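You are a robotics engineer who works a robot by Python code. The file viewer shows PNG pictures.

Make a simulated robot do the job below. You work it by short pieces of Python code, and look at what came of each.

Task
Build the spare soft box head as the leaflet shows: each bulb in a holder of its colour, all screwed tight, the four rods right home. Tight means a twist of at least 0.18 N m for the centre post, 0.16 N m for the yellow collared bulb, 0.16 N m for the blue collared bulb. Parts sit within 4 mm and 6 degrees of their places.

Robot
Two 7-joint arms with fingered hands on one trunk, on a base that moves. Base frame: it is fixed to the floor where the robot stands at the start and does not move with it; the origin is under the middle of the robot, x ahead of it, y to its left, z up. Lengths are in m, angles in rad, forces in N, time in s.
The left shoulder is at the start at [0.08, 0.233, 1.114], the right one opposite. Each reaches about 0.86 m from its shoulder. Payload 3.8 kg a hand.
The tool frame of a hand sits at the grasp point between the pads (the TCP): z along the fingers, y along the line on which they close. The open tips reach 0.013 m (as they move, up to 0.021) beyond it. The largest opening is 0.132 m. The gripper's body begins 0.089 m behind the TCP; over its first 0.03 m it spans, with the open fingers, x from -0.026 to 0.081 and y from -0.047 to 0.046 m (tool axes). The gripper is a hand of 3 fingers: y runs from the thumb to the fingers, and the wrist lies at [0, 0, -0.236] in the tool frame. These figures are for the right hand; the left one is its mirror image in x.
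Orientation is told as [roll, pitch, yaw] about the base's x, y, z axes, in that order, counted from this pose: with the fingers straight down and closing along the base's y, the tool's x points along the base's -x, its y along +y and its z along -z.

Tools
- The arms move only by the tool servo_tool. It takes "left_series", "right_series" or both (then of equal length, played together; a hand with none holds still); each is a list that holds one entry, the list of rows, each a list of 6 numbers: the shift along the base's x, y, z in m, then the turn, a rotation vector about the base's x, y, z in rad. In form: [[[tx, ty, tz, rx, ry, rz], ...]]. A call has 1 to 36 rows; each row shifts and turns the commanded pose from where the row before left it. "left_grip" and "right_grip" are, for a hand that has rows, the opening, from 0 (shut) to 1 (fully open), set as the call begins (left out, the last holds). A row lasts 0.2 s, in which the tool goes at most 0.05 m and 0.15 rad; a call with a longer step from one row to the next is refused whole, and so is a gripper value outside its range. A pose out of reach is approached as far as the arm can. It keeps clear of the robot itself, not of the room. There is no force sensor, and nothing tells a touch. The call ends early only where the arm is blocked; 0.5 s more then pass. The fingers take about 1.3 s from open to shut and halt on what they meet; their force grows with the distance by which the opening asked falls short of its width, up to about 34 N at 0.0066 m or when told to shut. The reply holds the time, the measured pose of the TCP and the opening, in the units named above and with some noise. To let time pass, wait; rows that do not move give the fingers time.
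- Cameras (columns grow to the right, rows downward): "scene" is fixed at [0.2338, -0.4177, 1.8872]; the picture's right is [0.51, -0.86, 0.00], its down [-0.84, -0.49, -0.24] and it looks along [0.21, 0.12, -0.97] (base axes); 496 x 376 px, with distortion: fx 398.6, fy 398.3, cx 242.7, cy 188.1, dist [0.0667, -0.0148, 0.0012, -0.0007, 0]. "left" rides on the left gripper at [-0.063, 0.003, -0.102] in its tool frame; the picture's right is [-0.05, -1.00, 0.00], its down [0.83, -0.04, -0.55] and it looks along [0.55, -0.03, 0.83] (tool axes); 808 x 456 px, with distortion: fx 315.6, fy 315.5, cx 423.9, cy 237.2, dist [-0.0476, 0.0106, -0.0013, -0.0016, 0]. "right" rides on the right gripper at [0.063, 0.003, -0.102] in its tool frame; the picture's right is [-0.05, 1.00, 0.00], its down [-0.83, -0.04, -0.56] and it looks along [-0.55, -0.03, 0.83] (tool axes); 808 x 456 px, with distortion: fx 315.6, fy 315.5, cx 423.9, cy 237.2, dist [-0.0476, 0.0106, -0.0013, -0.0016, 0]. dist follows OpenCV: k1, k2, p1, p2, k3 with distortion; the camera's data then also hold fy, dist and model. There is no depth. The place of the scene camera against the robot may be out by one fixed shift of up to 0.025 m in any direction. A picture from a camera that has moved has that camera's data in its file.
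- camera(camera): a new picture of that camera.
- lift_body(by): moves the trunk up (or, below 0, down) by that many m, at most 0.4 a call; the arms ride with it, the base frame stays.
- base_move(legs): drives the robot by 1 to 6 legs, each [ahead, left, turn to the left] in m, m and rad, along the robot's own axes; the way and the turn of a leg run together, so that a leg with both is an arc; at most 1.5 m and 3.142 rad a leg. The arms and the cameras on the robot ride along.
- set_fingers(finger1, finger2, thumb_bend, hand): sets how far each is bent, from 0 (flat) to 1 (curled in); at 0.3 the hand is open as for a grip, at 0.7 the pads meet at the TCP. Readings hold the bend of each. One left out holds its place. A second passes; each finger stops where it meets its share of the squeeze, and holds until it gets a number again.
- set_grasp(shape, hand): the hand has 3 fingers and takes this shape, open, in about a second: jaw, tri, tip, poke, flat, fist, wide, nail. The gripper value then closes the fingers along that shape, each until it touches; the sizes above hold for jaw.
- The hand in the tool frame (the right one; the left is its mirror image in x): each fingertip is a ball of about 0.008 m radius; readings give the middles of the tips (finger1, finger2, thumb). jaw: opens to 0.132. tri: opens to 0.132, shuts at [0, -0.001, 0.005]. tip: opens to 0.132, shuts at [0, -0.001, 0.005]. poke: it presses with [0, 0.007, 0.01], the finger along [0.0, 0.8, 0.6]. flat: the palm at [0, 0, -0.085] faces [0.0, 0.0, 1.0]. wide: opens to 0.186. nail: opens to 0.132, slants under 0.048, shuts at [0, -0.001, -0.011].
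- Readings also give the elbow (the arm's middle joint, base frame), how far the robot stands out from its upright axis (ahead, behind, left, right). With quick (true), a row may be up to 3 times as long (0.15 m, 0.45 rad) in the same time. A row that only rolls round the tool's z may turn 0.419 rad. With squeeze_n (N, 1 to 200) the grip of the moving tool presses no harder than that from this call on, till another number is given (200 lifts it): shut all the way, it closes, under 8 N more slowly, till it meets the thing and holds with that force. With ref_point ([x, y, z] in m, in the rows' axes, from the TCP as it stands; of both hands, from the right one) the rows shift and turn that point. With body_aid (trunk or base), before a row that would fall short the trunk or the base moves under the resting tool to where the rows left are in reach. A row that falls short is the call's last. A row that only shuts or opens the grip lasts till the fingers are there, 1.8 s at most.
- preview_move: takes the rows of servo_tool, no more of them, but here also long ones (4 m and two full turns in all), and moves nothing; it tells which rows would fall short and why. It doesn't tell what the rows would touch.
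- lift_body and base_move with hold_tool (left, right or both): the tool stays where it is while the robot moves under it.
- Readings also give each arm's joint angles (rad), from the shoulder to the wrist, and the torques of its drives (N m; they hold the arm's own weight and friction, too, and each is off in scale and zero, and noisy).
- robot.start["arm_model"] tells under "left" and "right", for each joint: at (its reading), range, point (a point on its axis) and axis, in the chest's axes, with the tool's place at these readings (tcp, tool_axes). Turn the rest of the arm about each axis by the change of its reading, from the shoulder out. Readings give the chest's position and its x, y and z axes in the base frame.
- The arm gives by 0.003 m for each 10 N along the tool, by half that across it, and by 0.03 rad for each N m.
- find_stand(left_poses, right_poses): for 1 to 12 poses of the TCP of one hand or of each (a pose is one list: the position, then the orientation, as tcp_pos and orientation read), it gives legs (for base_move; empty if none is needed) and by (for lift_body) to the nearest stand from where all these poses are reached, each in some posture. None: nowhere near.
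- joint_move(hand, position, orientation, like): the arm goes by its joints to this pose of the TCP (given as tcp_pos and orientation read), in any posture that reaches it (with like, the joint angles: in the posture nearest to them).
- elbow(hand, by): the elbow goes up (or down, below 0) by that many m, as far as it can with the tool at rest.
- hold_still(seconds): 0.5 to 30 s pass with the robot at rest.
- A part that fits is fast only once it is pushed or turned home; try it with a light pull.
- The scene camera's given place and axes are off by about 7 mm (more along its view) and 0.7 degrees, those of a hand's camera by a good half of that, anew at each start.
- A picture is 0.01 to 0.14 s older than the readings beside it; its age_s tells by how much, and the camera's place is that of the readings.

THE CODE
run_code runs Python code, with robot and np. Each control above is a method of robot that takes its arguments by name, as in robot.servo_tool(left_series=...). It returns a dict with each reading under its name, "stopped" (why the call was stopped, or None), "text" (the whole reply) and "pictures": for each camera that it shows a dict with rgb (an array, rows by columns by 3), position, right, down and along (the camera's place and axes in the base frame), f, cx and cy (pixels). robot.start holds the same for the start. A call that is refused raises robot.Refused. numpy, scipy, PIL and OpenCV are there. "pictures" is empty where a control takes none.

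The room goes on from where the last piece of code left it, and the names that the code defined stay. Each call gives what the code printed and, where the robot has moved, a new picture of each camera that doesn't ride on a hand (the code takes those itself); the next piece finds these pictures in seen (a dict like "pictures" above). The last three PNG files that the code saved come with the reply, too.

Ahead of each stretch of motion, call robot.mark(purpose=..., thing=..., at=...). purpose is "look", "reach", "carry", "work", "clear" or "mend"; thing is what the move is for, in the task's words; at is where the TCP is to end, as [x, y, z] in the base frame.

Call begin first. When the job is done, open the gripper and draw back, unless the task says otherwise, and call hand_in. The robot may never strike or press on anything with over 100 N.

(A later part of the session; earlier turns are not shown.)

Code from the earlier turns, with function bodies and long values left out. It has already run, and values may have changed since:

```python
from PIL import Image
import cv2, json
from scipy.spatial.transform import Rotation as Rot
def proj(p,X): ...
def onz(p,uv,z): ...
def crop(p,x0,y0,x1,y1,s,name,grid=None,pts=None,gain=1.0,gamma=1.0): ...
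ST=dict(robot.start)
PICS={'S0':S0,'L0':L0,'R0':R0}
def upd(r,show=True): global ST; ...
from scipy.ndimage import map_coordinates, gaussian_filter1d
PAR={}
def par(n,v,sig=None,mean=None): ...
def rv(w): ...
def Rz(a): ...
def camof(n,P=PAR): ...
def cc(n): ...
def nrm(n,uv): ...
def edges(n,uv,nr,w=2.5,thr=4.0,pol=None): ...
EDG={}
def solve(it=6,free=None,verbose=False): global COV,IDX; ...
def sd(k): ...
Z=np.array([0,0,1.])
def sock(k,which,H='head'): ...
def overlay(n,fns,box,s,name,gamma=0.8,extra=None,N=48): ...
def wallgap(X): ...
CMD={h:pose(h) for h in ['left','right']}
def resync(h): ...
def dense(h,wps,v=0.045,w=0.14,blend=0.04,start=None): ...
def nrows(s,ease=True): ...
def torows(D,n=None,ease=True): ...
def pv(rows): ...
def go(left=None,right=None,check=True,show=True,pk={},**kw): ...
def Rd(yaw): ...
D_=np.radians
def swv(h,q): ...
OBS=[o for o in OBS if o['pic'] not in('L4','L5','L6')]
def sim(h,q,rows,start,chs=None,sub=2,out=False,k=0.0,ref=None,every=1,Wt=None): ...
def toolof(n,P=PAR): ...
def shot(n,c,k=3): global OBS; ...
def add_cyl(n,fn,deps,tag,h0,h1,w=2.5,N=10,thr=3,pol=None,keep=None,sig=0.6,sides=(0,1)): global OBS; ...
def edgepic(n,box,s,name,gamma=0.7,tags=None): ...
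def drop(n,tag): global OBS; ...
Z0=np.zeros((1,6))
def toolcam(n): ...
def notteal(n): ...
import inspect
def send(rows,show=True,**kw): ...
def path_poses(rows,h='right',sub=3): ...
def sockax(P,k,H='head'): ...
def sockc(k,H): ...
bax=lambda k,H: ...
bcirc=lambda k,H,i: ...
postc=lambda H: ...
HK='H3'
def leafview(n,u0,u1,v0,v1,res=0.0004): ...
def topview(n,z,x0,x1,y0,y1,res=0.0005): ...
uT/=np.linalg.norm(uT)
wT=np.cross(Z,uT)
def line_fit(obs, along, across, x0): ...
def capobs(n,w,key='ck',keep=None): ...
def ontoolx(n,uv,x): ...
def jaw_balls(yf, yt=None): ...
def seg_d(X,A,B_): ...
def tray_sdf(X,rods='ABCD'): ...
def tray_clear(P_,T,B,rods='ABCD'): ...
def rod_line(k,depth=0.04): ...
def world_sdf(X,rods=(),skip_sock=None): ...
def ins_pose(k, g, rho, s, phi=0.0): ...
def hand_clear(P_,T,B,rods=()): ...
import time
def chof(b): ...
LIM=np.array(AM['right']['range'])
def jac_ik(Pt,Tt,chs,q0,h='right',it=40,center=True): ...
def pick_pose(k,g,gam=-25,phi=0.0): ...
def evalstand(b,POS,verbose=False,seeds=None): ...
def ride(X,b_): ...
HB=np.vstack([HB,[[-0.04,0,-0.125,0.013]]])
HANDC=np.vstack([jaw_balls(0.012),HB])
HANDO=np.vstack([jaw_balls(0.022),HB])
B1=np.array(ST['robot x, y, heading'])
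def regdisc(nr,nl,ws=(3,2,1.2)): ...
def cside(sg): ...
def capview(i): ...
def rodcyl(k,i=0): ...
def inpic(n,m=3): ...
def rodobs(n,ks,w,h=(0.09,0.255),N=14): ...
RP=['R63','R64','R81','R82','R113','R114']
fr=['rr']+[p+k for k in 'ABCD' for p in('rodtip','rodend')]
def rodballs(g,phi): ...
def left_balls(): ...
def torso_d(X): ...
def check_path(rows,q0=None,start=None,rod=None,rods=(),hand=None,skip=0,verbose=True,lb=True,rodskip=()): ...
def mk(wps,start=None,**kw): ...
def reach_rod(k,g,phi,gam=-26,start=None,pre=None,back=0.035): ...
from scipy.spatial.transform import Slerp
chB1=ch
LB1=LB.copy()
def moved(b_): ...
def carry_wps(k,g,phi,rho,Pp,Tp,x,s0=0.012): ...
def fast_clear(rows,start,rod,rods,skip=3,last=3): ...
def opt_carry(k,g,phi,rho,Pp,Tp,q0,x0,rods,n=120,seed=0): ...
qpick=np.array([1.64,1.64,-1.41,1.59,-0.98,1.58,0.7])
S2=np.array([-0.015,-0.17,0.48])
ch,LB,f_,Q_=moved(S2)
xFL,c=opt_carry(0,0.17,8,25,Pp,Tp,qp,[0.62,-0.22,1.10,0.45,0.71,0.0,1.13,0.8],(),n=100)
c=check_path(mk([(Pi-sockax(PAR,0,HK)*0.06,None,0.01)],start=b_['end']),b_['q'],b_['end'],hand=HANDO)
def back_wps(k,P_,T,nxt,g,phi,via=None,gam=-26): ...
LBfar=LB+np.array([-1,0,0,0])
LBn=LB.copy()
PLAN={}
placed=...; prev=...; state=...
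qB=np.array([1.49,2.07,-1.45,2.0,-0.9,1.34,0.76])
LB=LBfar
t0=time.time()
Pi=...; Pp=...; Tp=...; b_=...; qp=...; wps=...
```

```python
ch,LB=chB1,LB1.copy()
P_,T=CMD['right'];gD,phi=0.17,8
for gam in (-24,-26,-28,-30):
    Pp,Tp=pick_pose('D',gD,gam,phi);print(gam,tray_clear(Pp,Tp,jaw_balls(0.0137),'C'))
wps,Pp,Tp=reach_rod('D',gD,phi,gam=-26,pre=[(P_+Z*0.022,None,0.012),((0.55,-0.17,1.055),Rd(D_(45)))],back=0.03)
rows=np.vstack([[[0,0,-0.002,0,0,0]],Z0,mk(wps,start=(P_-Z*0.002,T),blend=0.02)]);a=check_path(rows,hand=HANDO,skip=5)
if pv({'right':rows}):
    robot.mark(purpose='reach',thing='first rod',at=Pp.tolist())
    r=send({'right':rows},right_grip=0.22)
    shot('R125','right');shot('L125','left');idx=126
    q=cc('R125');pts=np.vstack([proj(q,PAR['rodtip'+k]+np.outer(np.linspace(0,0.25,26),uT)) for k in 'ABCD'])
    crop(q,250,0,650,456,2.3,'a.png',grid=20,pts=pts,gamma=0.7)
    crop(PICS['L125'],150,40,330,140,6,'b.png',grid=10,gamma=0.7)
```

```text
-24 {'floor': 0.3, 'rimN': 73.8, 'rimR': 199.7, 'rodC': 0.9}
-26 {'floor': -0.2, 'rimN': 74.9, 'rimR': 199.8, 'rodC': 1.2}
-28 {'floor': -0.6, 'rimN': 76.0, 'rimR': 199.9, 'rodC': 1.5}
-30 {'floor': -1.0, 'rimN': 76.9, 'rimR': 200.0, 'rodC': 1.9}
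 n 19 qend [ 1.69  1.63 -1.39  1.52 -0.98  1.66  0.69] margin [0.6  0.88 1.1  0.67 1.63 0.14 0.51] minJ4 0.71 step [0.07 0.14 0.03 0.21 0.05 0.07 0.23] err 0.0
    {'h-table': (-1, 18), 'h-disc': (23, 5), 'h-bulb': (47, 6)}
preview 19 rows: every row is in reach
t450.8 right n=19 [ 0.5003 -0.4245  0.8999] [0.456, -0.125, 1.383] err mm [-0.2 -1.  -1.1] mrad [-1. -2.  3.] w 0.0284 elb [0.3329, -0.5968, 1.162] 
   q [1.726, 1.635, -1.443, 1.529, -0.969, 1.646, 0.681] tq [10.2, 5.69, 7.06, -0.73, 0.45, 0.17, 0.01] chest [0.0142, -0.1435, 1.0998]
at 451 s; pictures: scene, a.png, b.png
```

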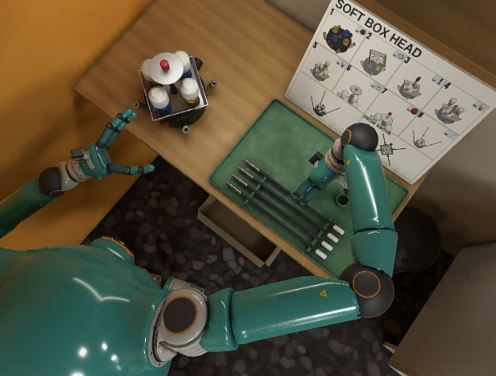

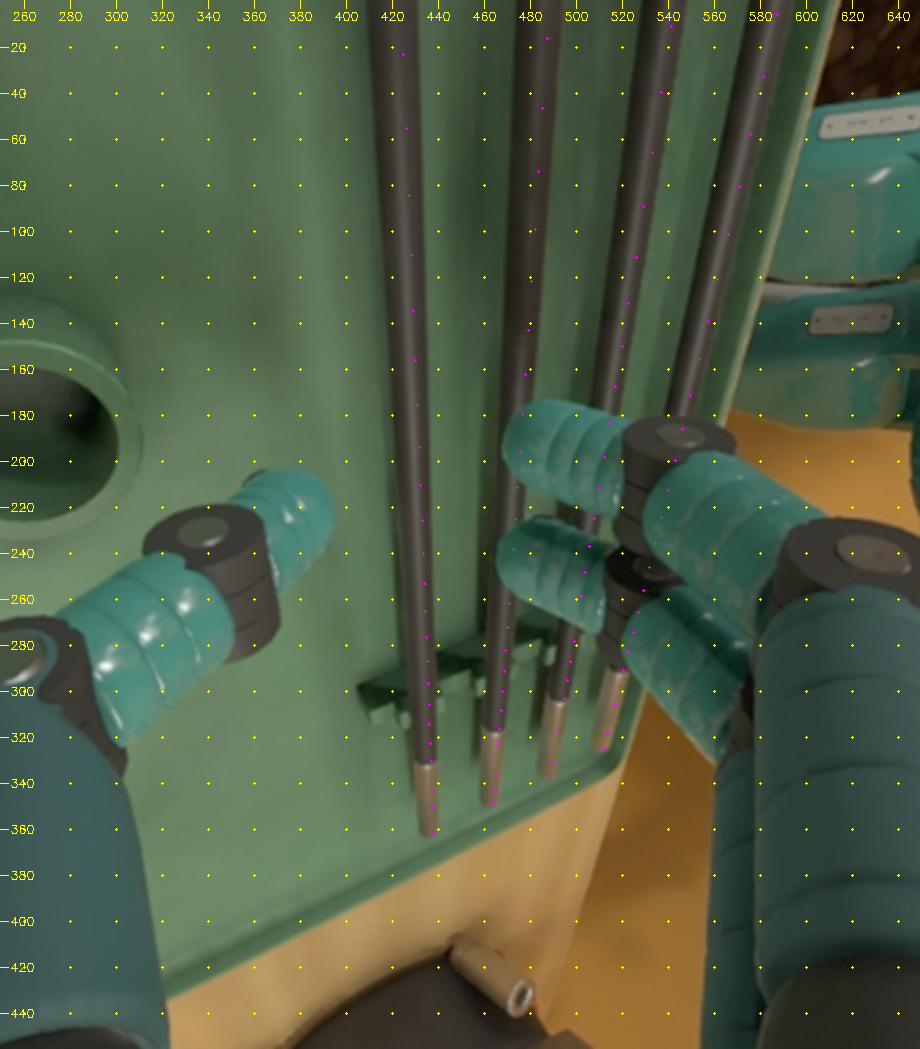

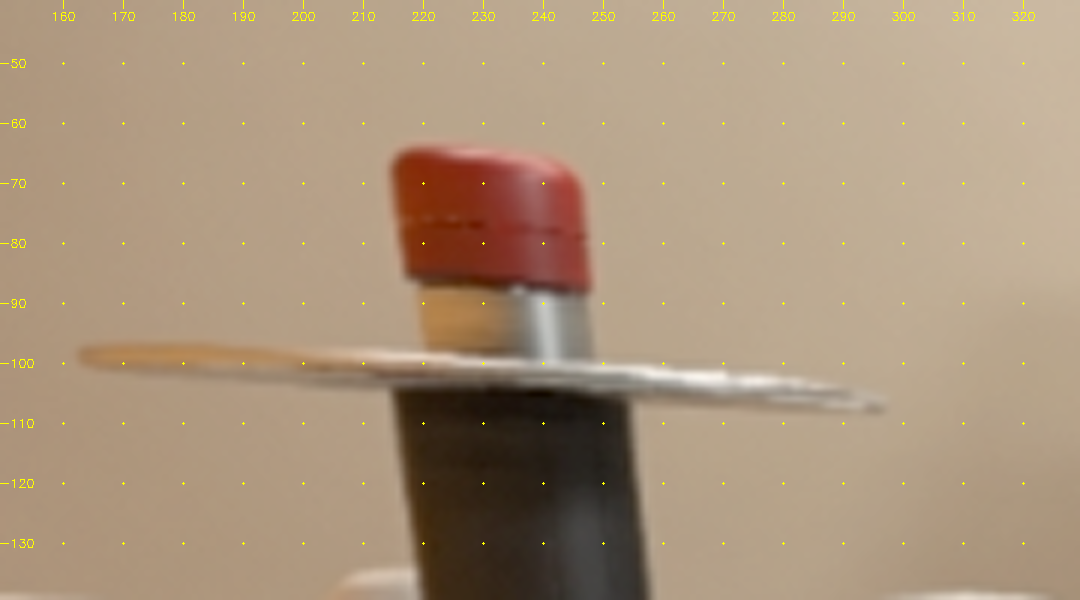

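```python
def regrods(n,ks,ws=(5,2.5,1.5),free=()):
    for w in ws:
        rodobs(n,ks,w,h=(0.085,0.24),N=22)
        solve(4,free=['pic_'+n]+list(free))
    print('pic',(PAR['pic_'+n]*1000).round(1),'rr',PAR['rr'])
def rod_in_tool(n,k,g):
    t,T=toolof(n);A,d,_=rodcyl(k)(PAR);G=A+d*g;return T.T@(G-t),T.T@(-d)
regrods('R125','ABCD',free=['rr'])
print(rod_in_tool('R125','D',gD),toolof('R125')[0]-CMD['right'][0],sd('pic_R125'))
Image.fromarray(edgepic('R125',(380,0,640,380),2.8,None,0.6,'rod')).save('a.png')
```

```text
pic [ 0.8  1.1 -1.2  0.5  2.9  1. ] rr [0.00371784 0.0039    ]
(array([-0.0009918 , -0.00098981,  0.03502909]), array([-9.90408698e-01, -8.12457926e-04,  1.38166390e-01])) [-0.00020217 -0.00102378  0.0007404 ] [0.00015507 0.00045313 0.00041383 0.0011203  0.00093124 0.00090029]
at 451 s; pictures: a.png
```

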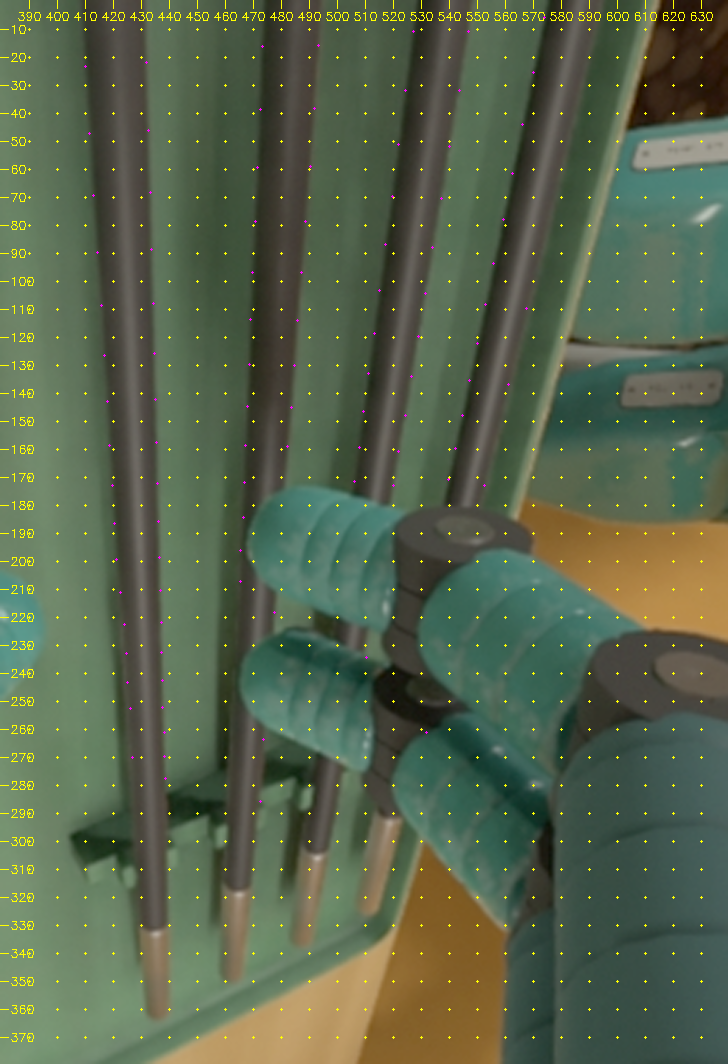

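```python
def tip_gap(n):
    # inner surfaces (tool y) of thumb, finger 1 and finger 2 from the teal mask
    q=toolcam(n);im=cv2.GaussianBlur(PICS[n]['rgb'].astype(np.float32),(0,0),0.6);te=(im[...,2]-im[...,0])/(im.sum(2)+30);out=[]
    for x,z,sg in ((0,0.0037,-1),(0.012,0.0047,1),(-0.012,0.0047,1)):
        ys=sg*np.arange(0.0,0.035,0.0001);uv=proj(q,np.c_[np.full_like(ys,x),ys,np.full_like(ys,z)]);v_=map_coordinates(te,[uv[:,1],uv[:,0]],order=1)
        hi=np.percentile(v_[-150:],75);lo=np.median(v_[:25]);i=np.argmax(v_>lo+0.55*(hi-lo));out.append(round(ys[i]*1000,1))
    return out
for n in ('R125','R114','R113','R97'): print(n,tip_gap(n),PICS[n].get('w'))
```

```text
R125 [np.float64(-14.6), np.float64(14.6), np.float64(13.8)] None
R114 [np.float64(-8.2), np.float64(8.5), np.float64(9.3)] None
R113 [np.float64(-16.7), np.float64(9.4), np.float64(16.5)] None
R97 [np.float64(-17.7), np.float64(15.5), np.float64(16.5)] None
at 451 s; pictures: none, as the robot has not moved
```

```python
def descend_rod(n,k,g,op=0.095,zt=0.0042,dgam=0.0):
    t,T=toolof(n);A,d,_=rodcyl(k)(PAR);G=A+d*g;Q=rv(uT*D_(dgam));tgt=G-Q@T@np.array([0,0.0,zt]);dd=tgt-t;print('move',(dd*1000).round(1))
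    P1=CMD['right'][0]+dd;T1=Q@CMD['right'][1]
    return go(right=[(P1-T1[:,2]*0.017,T1,0.008),(P1,None,0.006)],pk=dict(blend=0.004),right_grip=op,check=False)
r=descend_rod('R125','D',gD,dgam=1.0);print(ST['right_fingertips'])
shot('R126','right');idx=127
regrods('R126','BCD',ws=(3,2,1.5));print(rod_in_tool('R126','D',gD),tip_gap('R126'))
Image.fromarray(edgepic('R126',(330,100,570,420),3.2,None,0.6,'rod')).save('a.png')
```

```text
move [-11.7   6.8 -27.7]
t452.2 right n=6 [ 0.4887 -0.4164  0.8728] [0.442, -0.126, 1.383] err mm [-0.1  0.3 -0.4] mrad [-0.  2.  1.] w 0.014 elb [0.3266, -0.6028, 1.1559] 
   q [1.677, 1.644, -1.452, 1.606, -0.986, 1.55, 0.703] tq [9.29, 5.68, 6.38, -0.43, 0.37, 0.15, 0.04] chest [0.0141, -0.1435, 1.0999]
[[0.0122, 0.0139, 0.0046], [-0.0118, 0.0143, 0.0052], [0.0005, -0.0139, 0.0026]]
pic [-0.2  0.3 -0.5  0.3  1.3  1.3] rr [0.00371784 0.0039    ]
(array([0.00145412, 0.00020043, 0.00390282]), array([-0.99031796,  0.00113084,  0.13881303])) [np.float64(-2.0), np.float64(5.7), np.float64(6.2)]
at 452 s; pictures: scene, a.png
```

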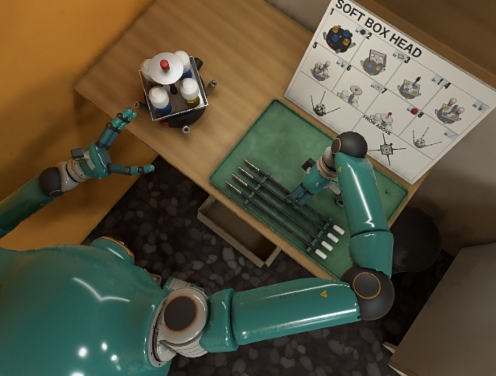

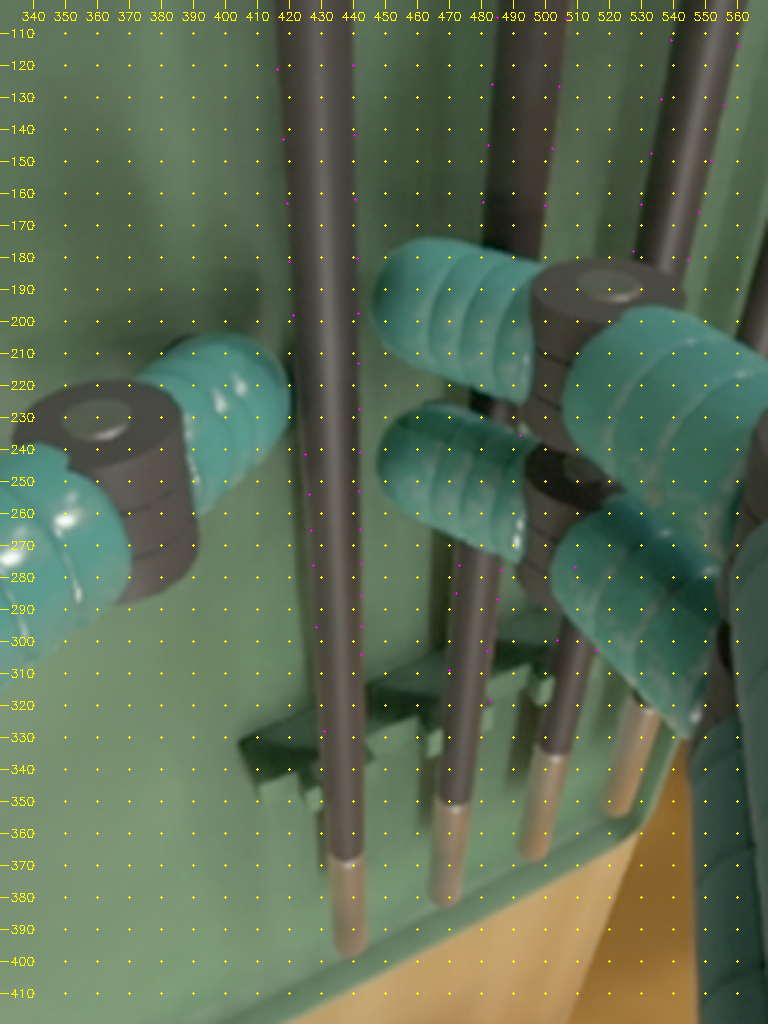

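```python
r=send({'right':np.zeros((2,6))},right_grip=0,squeeze_n=18);print(ST['right_fingertips'])
shot('R127','right')
Crop=lambda n:crop(PICS[n],360,100,520,420,3,None,grid=10,gamma=0.6)
Image.fromarray(np.hstack([Crop('R126'),Crop('R127')])).save('a.png')
```

```text
t453.3 right n=2 [ 0.4885 -0.4163  0.8715] [0.442, -0.126, 1.383] err mm [-0.3  0.4 -1.7] mrad [-0.  2.  1.] w 0.0055 elb [0.3266, -0.6028, 1.1559] 
   q [1.676, 1.644, -1.454, 1.607, -0.986, 1.548, 0.703] tq [9.95, 5.32, 7.18, -1.08, 0.67, 0.48, -0.05] chest [0.0144, -0.1435, 1.0998]
[[0.0119, 0.0097, 0.0047], [-0.0122, 0.0099, 0.0052], [0.0005, -0.0082, 0.0036]]
at 453 s; pictures: scene, a.png
```

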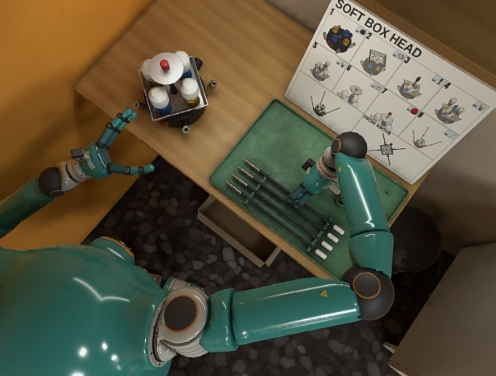

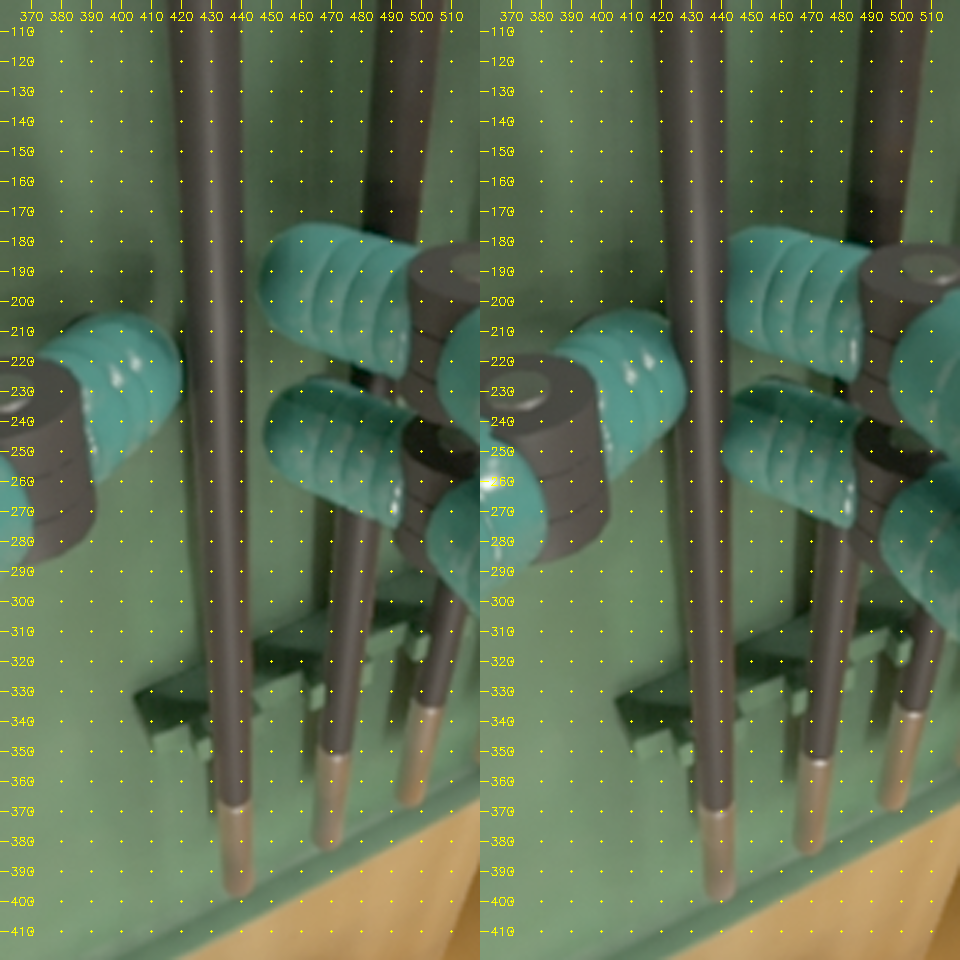

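```python
P_,T=CMD['right'];Pi,Ti=ins_pose(0,gD,25,0.012,phi)
robot.mark(purpose='carry',thing='first rod',at=Pi.tolist())
r=go(right=[(P_+Z*0.025,None,0.008),(P_+Z*0.125,None,0.035)],pk=dict(blend=0.01));print(ST['right_fingertips'])
shot('R128','right');shot('L128','left');idx=129
t,T=toolof('R128');tip=t+T@(np.array([0,0.0003,0.003])+np.array([-0.9903,0,0.139])*0.1686);c=proj(cc('L128'),tip[None])[0];print(tip,c)
Image.fromarray(np.hstack([Crop('R128'),crop(PICS['L128'],c[0]-40,c[1]-60,c[0]+200,c[1]+60,4,None,grid=10,gamma=0.6)[:960].repeat(1,0) if False else np.pad(crop(PICS['L128'],c[0]-40,c[1]-60,c[0]+200,c[1]+60,4,None,grid=10,gamma=0.6),((0,480),(0,0),(0,0)))])).save('a.png')
```

```text
preview 7 rows: every row is in reach
t455.2 right n=7 [ 0.4889 -0.4177  0.9974] [0.442, -0.126, 1.383] err mm [ 0.1 -1.  -0.8] mrad [-0.  2.  1.] w 0.0055 elb [0.32, -0.6024, 1.1816] 
   q [1.85, 1.686, -1.306, 1.552, -0.925, 1.859, 0.815] tq [10.17, 3.28, 7.51, -0.94, 0.57, 0.24, 0.02] chest [0.0142, -0.1435, 1.0998]
[[0.0119, 0.0097, 0.0047], [-0.0122, 0.0099, 0.0052], [0.0005, -0.0082, 0.0036]]
[ 0.5088001  -0.25046371  0.99467791] [511.23735062 152.28654342]
at 455 s; pictures: scene, a.png
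```

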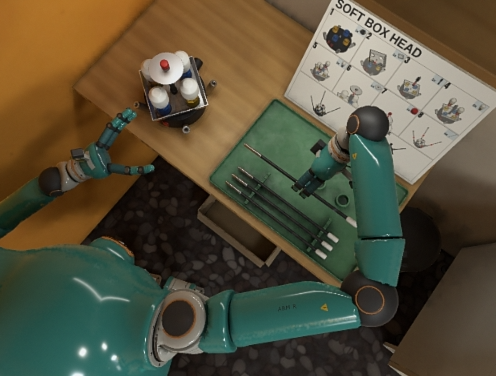

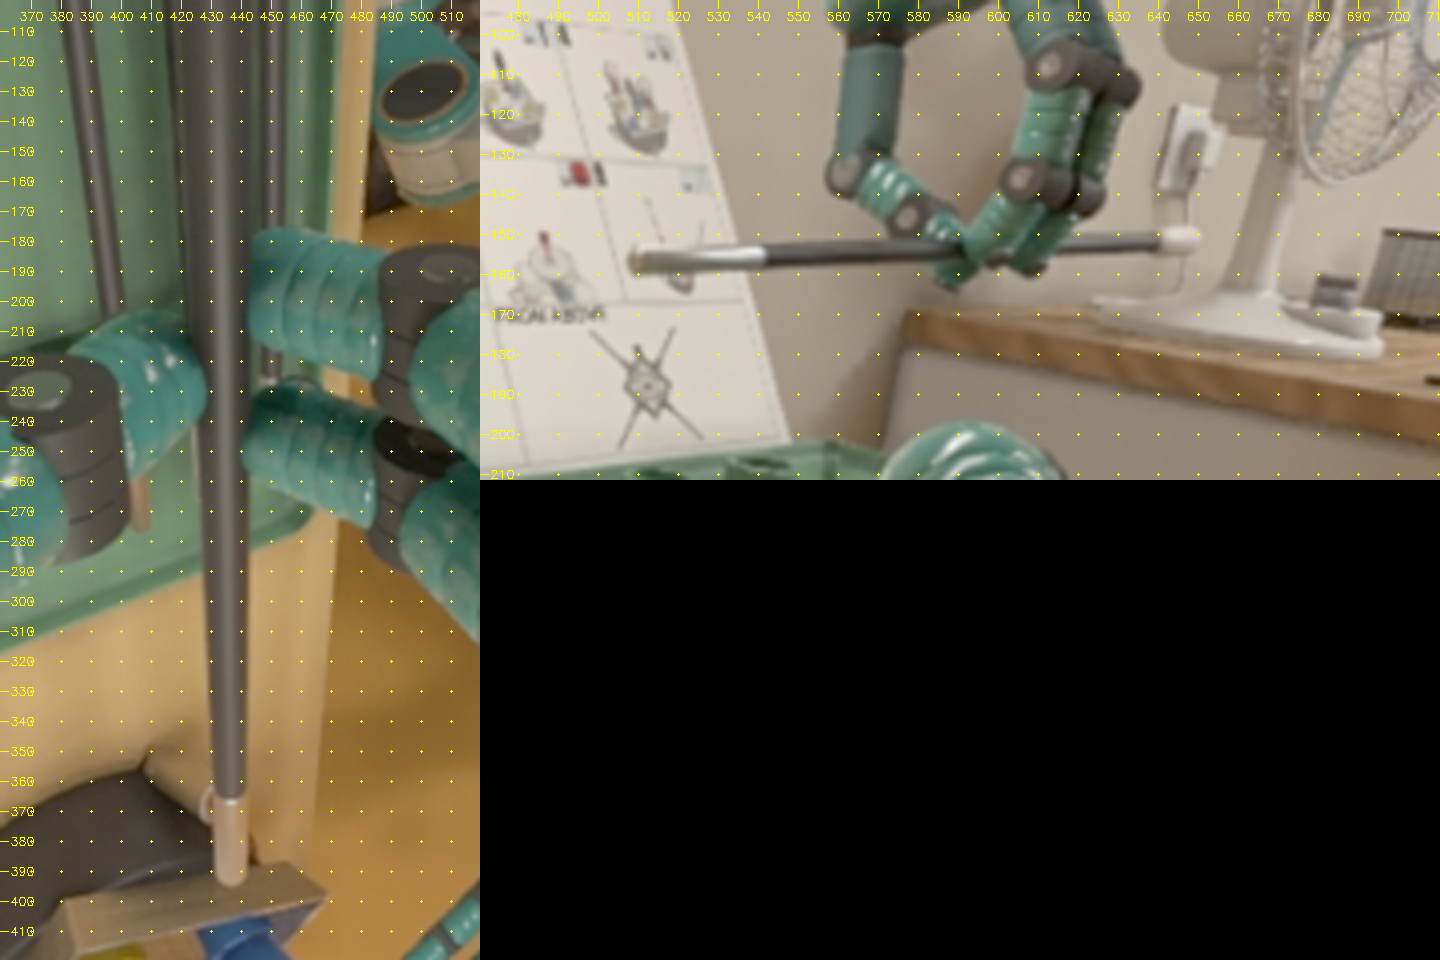

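```python
par('fe',[0.0500,0.0036],[.002,.0005])   # ferrule length, radius of the tip's end face
def rodT(key):
    def f(P):
        y0,z0,sy,ph,g=P[key];d=np.array([-np.cos(ph),sy,np.sin(ph)]);d/=np.linalg.norm(d);return np.array([0,y0,z0])+d*g,-d
    return f
def rodW(key,nr):
    def f(P):
        t,T=toolof(nr,P);o,a=rodT(key)(P);return t+T@o,T@a
    return f
def rod_feats(n,fw,deps,w,shaft=(0.056,0.13),N=12,back=None,tip=True,tag='',fer=True,ferside=True):
    kk=inpic(n);cyl=lambda P:(*fw(P),P['rr'][0])
    add_cyl(n,cyl,deps+['rr'],tag+'rs',shaft[0],shaft[1],w=w,N=N,thr=3,keep=kk)
    if back: add_cyl(n,cyl,deps+['rr'],tag+'rb',back[0],back[1],w=w,N=N,thr=3,keep=kk)
    if ferside: add_cyl(n,lambda P:(*fw(P),P['rr'][1]),deps+['rr'],tag+'rf',0.005,0.046,w=min(w,2),N=7,thr=3,keep=kk,sig=0.9)
    o,a=fw(PAR);q=cc(n);d=q['position']-o;d-=a*(d@a);d/=np.linalg.norm(d)
    def arc(h,ri,tg_,pol,ww):
        fn=lambda P:(fw(P)[0]+fw(P)[1]*h(P),fw(P)[1],ri(P));c,ax,r_=fn(PAR)
        e2=np.cross(ax,d);ang=np.array([-0.6,-0.3,0,0.3,0.6])
        sg=1 if (tg_=='fb' or (q['position']-o)@a>0) else -1
        X=c+r_*(np.outer(np.cos(ang),d)*sg+np.outer(np.sin(ang),e2));uv=proj(q,X);nr_=proj(q,X-ax*0.001)-uv;nr_/=np.linalg.norm(nr_,axis=1)[:,None]
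        e,ok=edges(n,uv,nr_,ww,3,pol);ok&=kk(uv,X);e=e[ok];EDG[(n,tag+tg_)]=e;drop(n,tag+tg_)
        for j,i in enumerate(np.where(ok)[0]):
            def pt(P,an=ang[i]):
                c,ax,r_=fn(P);return c+r_*(np.cos(an)*d*sg+np.sin(an)*e2)
            x=nrm(n,e[j])[0];f=PICS[n]['f'];nn=nr_[i]
            def res(P,pt=pt,x=x,nn=nn):
                o_,R=camof(n,P);Y=(pt(P)-o_)@R;return np.array([(Y[:2]/Y[2]-x[:2])@nn*f/0.7])
            OBS.append(dict(pic=n,deps=PICS[n]['deps']+deps+['fe'],fn=res,tag=tag+tg_,sig=0.7))
    if fer: arc(lambda P:P['fe'][0],lambda P:P['rr'][1],'fb',[1,1,1],w+1)
    if tip: arc(lambda P:0.0,lambda P:P['fe'][1],'te',None,w)
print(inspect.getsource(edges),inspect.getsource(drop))
# calibrate ferrule and tips on the rack
for w in (2.5,1.5):
    for n in ('R125','R126','R49','L113'):
        for k in ('BCD' if n!='R49' else 'ABC'):
            rod_feats(n,lambda P,k=k:rodcyl(k)(P)[:2],['rodtip'+k,'rodend'+k],w,shaft=(0.053,0.068),N=3,tag=k,ferside=n!='L113')
    solve(3,free=fr+['fe']+['pic_'+n for n in RP+['R125','R126','R49','L113']])
print(PAR['fe'],PAR['rr'],[PAR['rodtip'+k].round(4) for k in 'ABCD'],rod_in_tool('R126','D',gD))
Image.fromarray(np.hstack([edgepic('R126',(420,320,540,410),7,None,0.6,('B','C','D')),edgepic('L113',(485,235,575,295),10.5,None,0.6,('B','C','D'))])).save('a.png')
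```

```text
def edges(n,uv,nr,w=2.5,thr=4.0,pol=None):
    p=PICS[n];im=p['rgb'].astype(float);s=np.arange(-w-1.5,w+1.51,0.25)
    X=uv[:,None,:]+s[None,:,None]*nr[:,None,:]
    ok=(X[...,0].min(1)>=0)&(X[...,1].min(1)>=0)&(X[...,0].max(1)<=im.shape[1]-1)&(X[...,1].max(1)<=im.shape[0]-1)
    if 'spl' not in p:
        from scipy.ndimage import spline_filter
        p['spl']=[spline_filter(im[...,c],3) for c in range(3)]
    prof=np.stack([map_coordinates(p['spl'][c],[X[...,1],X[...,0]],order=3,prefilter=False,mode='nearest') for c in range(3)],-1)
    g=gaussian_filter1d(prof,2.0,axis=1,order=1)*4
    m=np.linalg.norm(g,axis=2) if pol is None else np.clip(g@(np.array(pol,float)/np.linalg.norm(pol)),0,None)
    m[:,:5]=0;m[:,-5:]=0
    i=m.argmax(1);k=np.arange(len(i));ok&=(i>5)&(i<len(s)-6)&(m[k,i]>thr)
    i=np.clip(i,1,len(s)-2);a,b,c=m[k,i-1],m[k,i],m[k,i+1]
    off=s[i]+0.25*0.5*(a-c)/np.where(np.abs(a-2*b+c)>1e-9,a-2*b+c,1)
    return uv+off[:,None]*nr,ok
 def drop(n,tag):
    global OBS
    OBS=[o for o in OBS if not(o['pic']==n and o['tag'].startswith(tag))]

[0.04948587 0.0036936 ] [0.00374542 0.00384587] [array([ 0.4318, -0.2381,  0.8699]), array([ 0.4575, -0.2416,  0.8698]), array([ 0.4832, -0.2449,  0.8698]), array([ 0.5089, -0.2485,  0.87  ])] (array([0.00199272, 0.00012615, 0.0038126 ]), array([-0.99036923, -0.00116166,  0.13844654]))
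at 455 s; pictures: a.png
```

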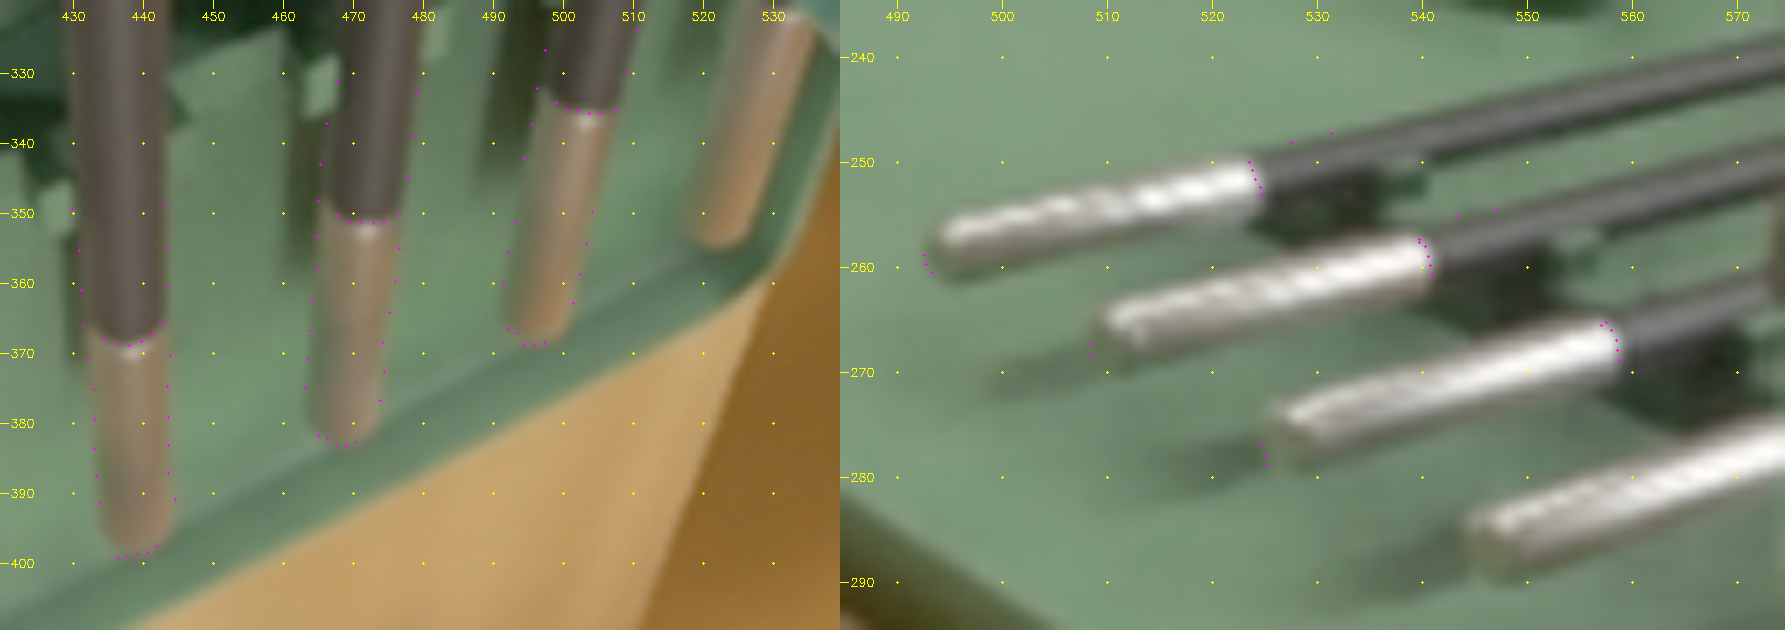

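```python
def rod_on_rack(n,k,ks):
    for w in (3,2,1.5):
        rodobs(n,ks,w,h=(0.085,0.24),N=22)
        for j in ks: rod_feats(n,lambda P,j=j:rodcyl(j)(P)[:2],['rodtip'+j,'rodend'+j],w,shaft=(0.053,0.068),N=3,tag=j)
        solve(3,free=['pic_'+n])
    t,T=toolof(n);A,d,_=rodcyl(k)(PAR);o=T.T@(A-t);d=T.T@d;s=-o[0]/d[0];c=o+d*s
    return np.array([c[1],c[2],-d[1],np.arcsin(-d[2]),s])
v0=rod_on_rack('R127','D','BCD');print('at pick',v0.round(4))
def fitrod(nr,key,init,sig,nl=None,ws=(5,3,2,1.5),mean=None,free=(),tip=True):
    par(key,init,sig,mean=mean);fw=rodW(key,nr);g=init[4]
    for w in ws:
        rod_feats(nr,fw,[key,'pic_'+nr],w,shaft=(0.055,g-0.035),back=(g+0.03,g+0.06),N=10,tag='h',tip=tip)
        if nl: rod_feats(nl,fw,[key,'pic_'+nr],w,shaft=(0.055,g-0.04),back=(g+0.06,0.28),N=8,tag='h',tip=False,ferside=False)
        solve(4,free=[key]+list(free))
    o,a=rodT(key)(PAR);print(key,PAR[key].round(4),'sd',sd(key).round(4),'tip in tool',(o*1000).round(1))
SG=[.001,.0004,.02,.04,.0005]
fitrod('R128','r128',v0+np.array([0,0,0,0.02,0]),SG)
fitrod('R128','r128b',PAR['r128'],SG,nl='L128',mean=v0,free=['pic_L128'])
print(PAR['pic_L128'])
Image.fromarray(np.hstack([edgepic('R128',(400,260,480,410),6,None,0.6,'h'),np.pad(edgepic('L128',(495,125,665,185),6,None,0.6,'h'),((0,540),(0,0),(0,0)))])).save('a.png')
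```

```text
at pick [ 0.0005  0.0029 -0.0012  0.139   0.1683]
r128 [-0.0003  0.0029 -0.0048  0.1635  0.1682] sd [0.     0.0004 0.0007 0.0028 0.0005] tip in tool [-166.    -1.1   30.3]
r128b [-0.0003  0.0027 -0.0048  0.1659  0.1685] sd [0.     0.0003 0.0007 0.0017 0.0004] tip in tool [-166.1   -1.1   30.5]
[ 0.00087349 -0.00014058 -0.0011499   0.00020573  0.00070455  0.00115009]
at 455 s; pictures: a.png
```

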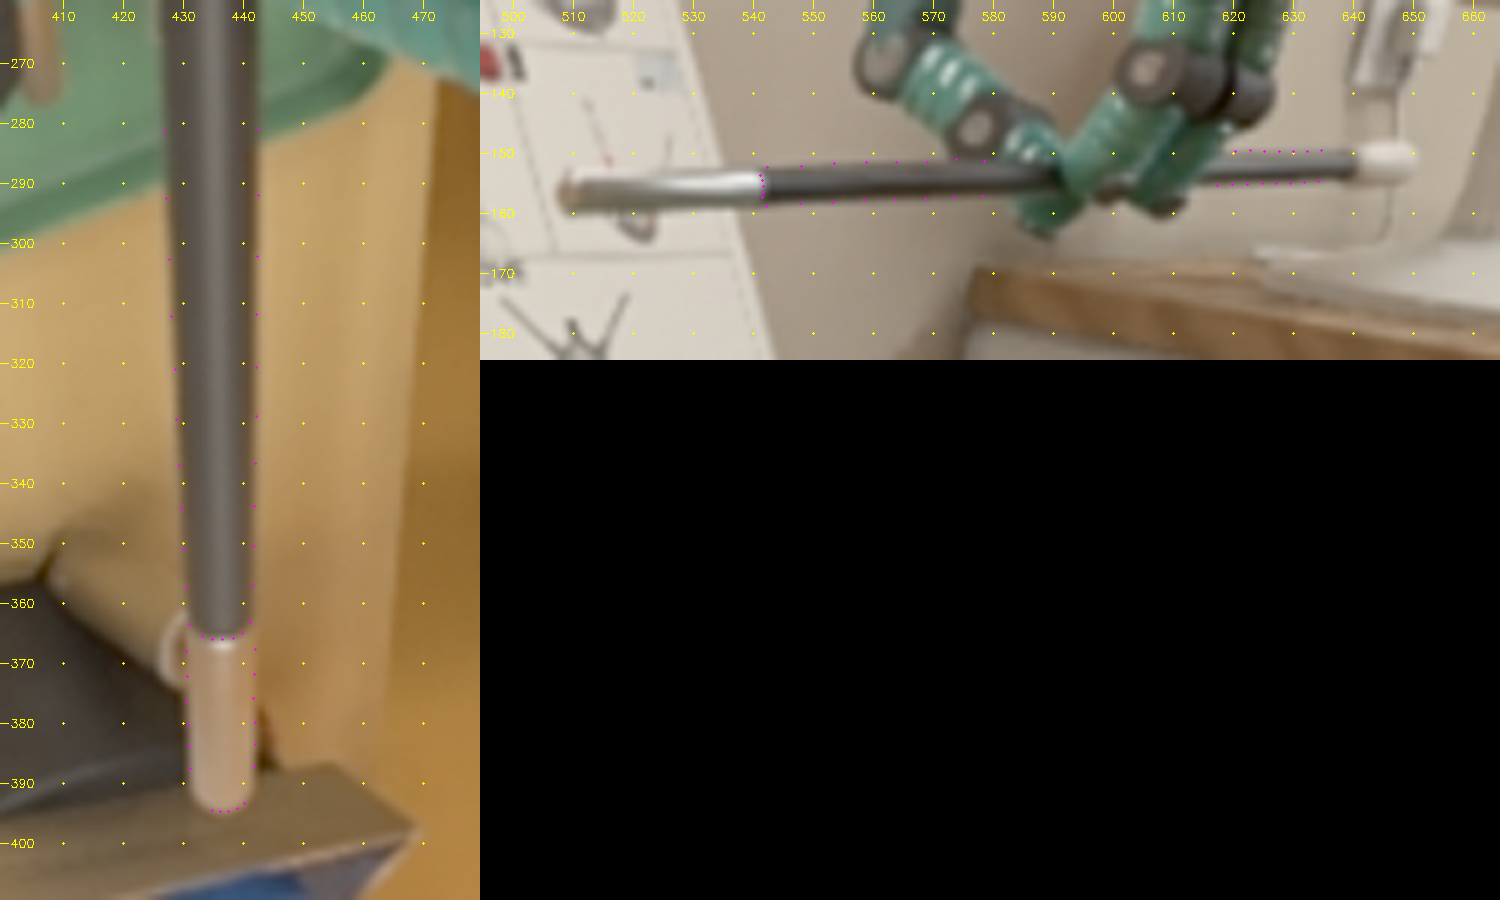

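```python
dth=S2[2]-B1[2];dl=(Rz(-B1[2]-dth*0.5)@np.r_[S2[:2]-B1[:2],0])[:2]
r=robot.base_move(legs=[[float(dl[0]),float(dl[1]),float(dth)]]);upd(r);print(ST['robot x, y, heading'],ST['right_fingertips'])
B2=np.array(ST['robot x, y, heading']);ch=(np.array(ST['chest position']),np.array(ST['chest axes']).T);resync('left');resync('right');LB=left_balls()
def ins_pose2(k,key,rho,s):
    # hand pose that puts the measured rod on the socket's axis, its tip s over the mouth
    M=sock(k,0,HK)(PAR)[0];a=sockax(PAR,k,HK);T=ins_pose(k,0.1,rho,0,np.degrees(PAR[key][3]))[1];o,ar=rodT(key)(PAR)
    w=np.cross(T@ar,a);T=rv(w)@T;return M+a*s-T@o,T
def rodB(key):
    o,a=rodT(key)(PAR);return np.array([[*(o+a*s),0.004 if s<0.29 else 0.0065] for s in np.linspace(0,0.322,28)])
def carry2(k,key,rho,x,s0=0.012,pre=[],start=None):
    P_,T=start or CMD['right'];Pi,Ti=ins_pose2(k,key,rho,s0);a=sockax(PAR,k,HK);S_=Slerp([0,1],Rot.from_matrix([T,Ti]))
    return pre+[(x[0:3],S_(np.clip(x[3],0.05,1)).as_matrix()),(x[4:7],S_(np.clip(x[7],0.1,1)).as_matrix()),(Pi+a*0.022,Ti,0.03),(Pi,None,0.011)]
def opt2(k,key,rho,x0,rods,n=100,seed=0,pre=[],q0=None,start=None,clr=0.025):
    rng=np.random.default_rng(seed);rod=rodB(key);q0=np.array(ST['right_joint angles']) if q0 is None else q0;st=start or CMD['right']
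    def cost(x):
        d_=dense('right',carry2(k,key,rho,x,pre=pre,start=st),blend=0.05,start=st);rows=np.array(torows(d_,nrows(d_[2])))
        c=fast_clear(rows,st,rod,rods,skip=len(pre)*3);cost=d_[2][-1]*0.03+np.linalg.norm(rows[:,:3],axis=1).sum()+sum(max(0,clr-v_)*60 for kk_,v_ in c.items())
        tr=sim('right',q0,rows,st,k=0,sub=1);Q=np.array([q0]+[t[0] for t in tr])[1:];mg=np.minimum(Q-LIM[:,0],LIM[:,1]-Q).min(0);mg[3]=min(Q[:,3].min()-0.4,LIM[3,1]-Q[:,3].max()+0.1);mg[5]+=0.15
        return cost+np.maximum(0,0.3-mg).sum()*3+max(t[2] for t in tr)*100+max(0,np.abs(np.diff(Q,axis=0)).max()-0.3)*3
    x=np.array(x0,float);c=cost(x);sg=np.array([.025,.025,.025,.1]*2)
    for i in range(n):
        y=x+sg*rng.normal(size=8)*(rng.random(8)<0.5)*(1-0.7*i/n);y[[3,7]]=np.clip(y[[3,7]],0.05,1);cy=cost(y)
        if cy<c: x,c=y,cy
    return x,c
t0=time.time();x,c=opt2(0,'r128b',25,[0.63,-0.22,1.11,0.5,0.755,0.03,1.09,0.95],(),n=120);print(x.round(3),c,time.time()-t0)
rows=mk(carry2(0,'r128b',25,x),blend=0.05);b_=check_path(rows,rod=rodB('r128b'));pv({'right':rows})
```

```text
t 456.5 stopped None
  left [0.3608, 0.0362, 0.9856] [-3.132, -1.327, 2.673] w 0.132 elb [-0.1044, 0.2371, 0.8115] 
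    q [0.436, 0.59, -0.407, 2.388, -2.424, 0.251, -1.684] tq [5.39, 2.2, 2.1, 4.4, -0.18, -0.83, -0.03]
  right [0.5376, -0.3244, 0.9967] [0.442, -0.126, 1.59] w 0.0055 elb [0.4105, -0.5412, 1.1839] 
    q [1.85, 1.686, -1.307, 1.552, -0.925, 1.859, 0.813] tq [9.76, 4.17, 7.52, -0.99, 0.53, 0.15, -0.04]
[-0.013, -0.1696, 0.484] [[0.0119, 0.0097, 0.0047], [-0.0122, 0.0099, 0.0052], [0.0005, -0.0082, 0.0036]]
[ 0.667 -0.219  1.11   0.584  0.761  0.069  1.086  1.   ] 1.7635622482453763 22.654202461242676
 n 27 qend [ 1.9   0.78 -0.99  0.92 -1.37  0.93 -1.75] margin [0.98 0.88 1.26 0.68 1.48 0.14 1.03] minJ4 0.71 step [0.03 0.12 0.03 0.18 0.05 0.08 0.24] err 0.0
    {'rod-refl': (1, 26), 'rod-sock': (3, 26), 'rod-bulb': (26, 17), 'rod-body': (27, 26), 'rod-wall': (33, 24)}
preview 27 rows: every row is in reach
at 457 s; pictures: scene
```

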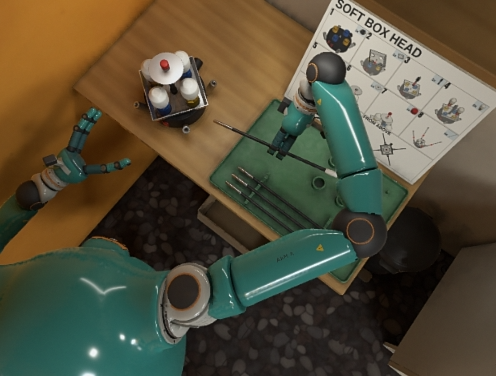

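```python
q=cc('R107');Wp=[np.ravel(onz(q,np.array(uv,float)[None],0.853)) for uv in [(10,215),(70,262),(138,315),(200,316),(500,313)]];print([(p@wT).round(3) for p in Wp],[wallgap(p).round(3) for p in Wp])
wb=min(p@wT for p in Wp[:3]);RB=rodB('r128b');mx=max(((p+RB[:,:3]@T_.T)@wT).max() for p,T_ in path_poses(rows));print('back wall',wb,'rod max',mx)
if wb-mx>0.03:
    r=send({'right':rows});print(ST['right_fingertips'])
    shot('R129','right');shot('L129','left');idx=130
    Image.fromarray(np.vstack([PICS['R129']['rgb'],PICS['L129']['rgb']])).save('b.png')
    overlay('R129',[sockc(0,HK)],(390,340,490,440),9,'a.png',N=16,gamma=0.7)
```

```text
[np.float64(1.038), np.float64(1.012), np.float64(0.974), np.float64(0.882), np.float64(0.464)] [np.float64(0.17), np.float64(0.102), np.float64(0.006), np.float64(0.005), np.float64(0.008)]
back wall 0.97375789863171 rod max 0.8339681666226934
t462.2 right n=27 [0.6985 0.1446 1.0579] [-0.331, 0.914, -2.188] err mm [0.3 0.9 0.8] mrad [ 2. -4. -3.] w 0.0056 elb [0.4849, -0.2746, 1.1216] 
   q [1.895, 0.782, -0.97, 0.932, -1.395, 0.932, -1.733] tq [20.02, 5.2, 6.99, 0.67, 0.38, -0.87, 0.04] chest [0.0169, -0.1532, 1.0982]
[[0.0119, 0.0097, 0.0047], [-0.0117, 0.0103, 0.0036], [0.0005, -0.0082, 0.0036]]
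at 462 s; pictures: scene, b.png, a.png
```

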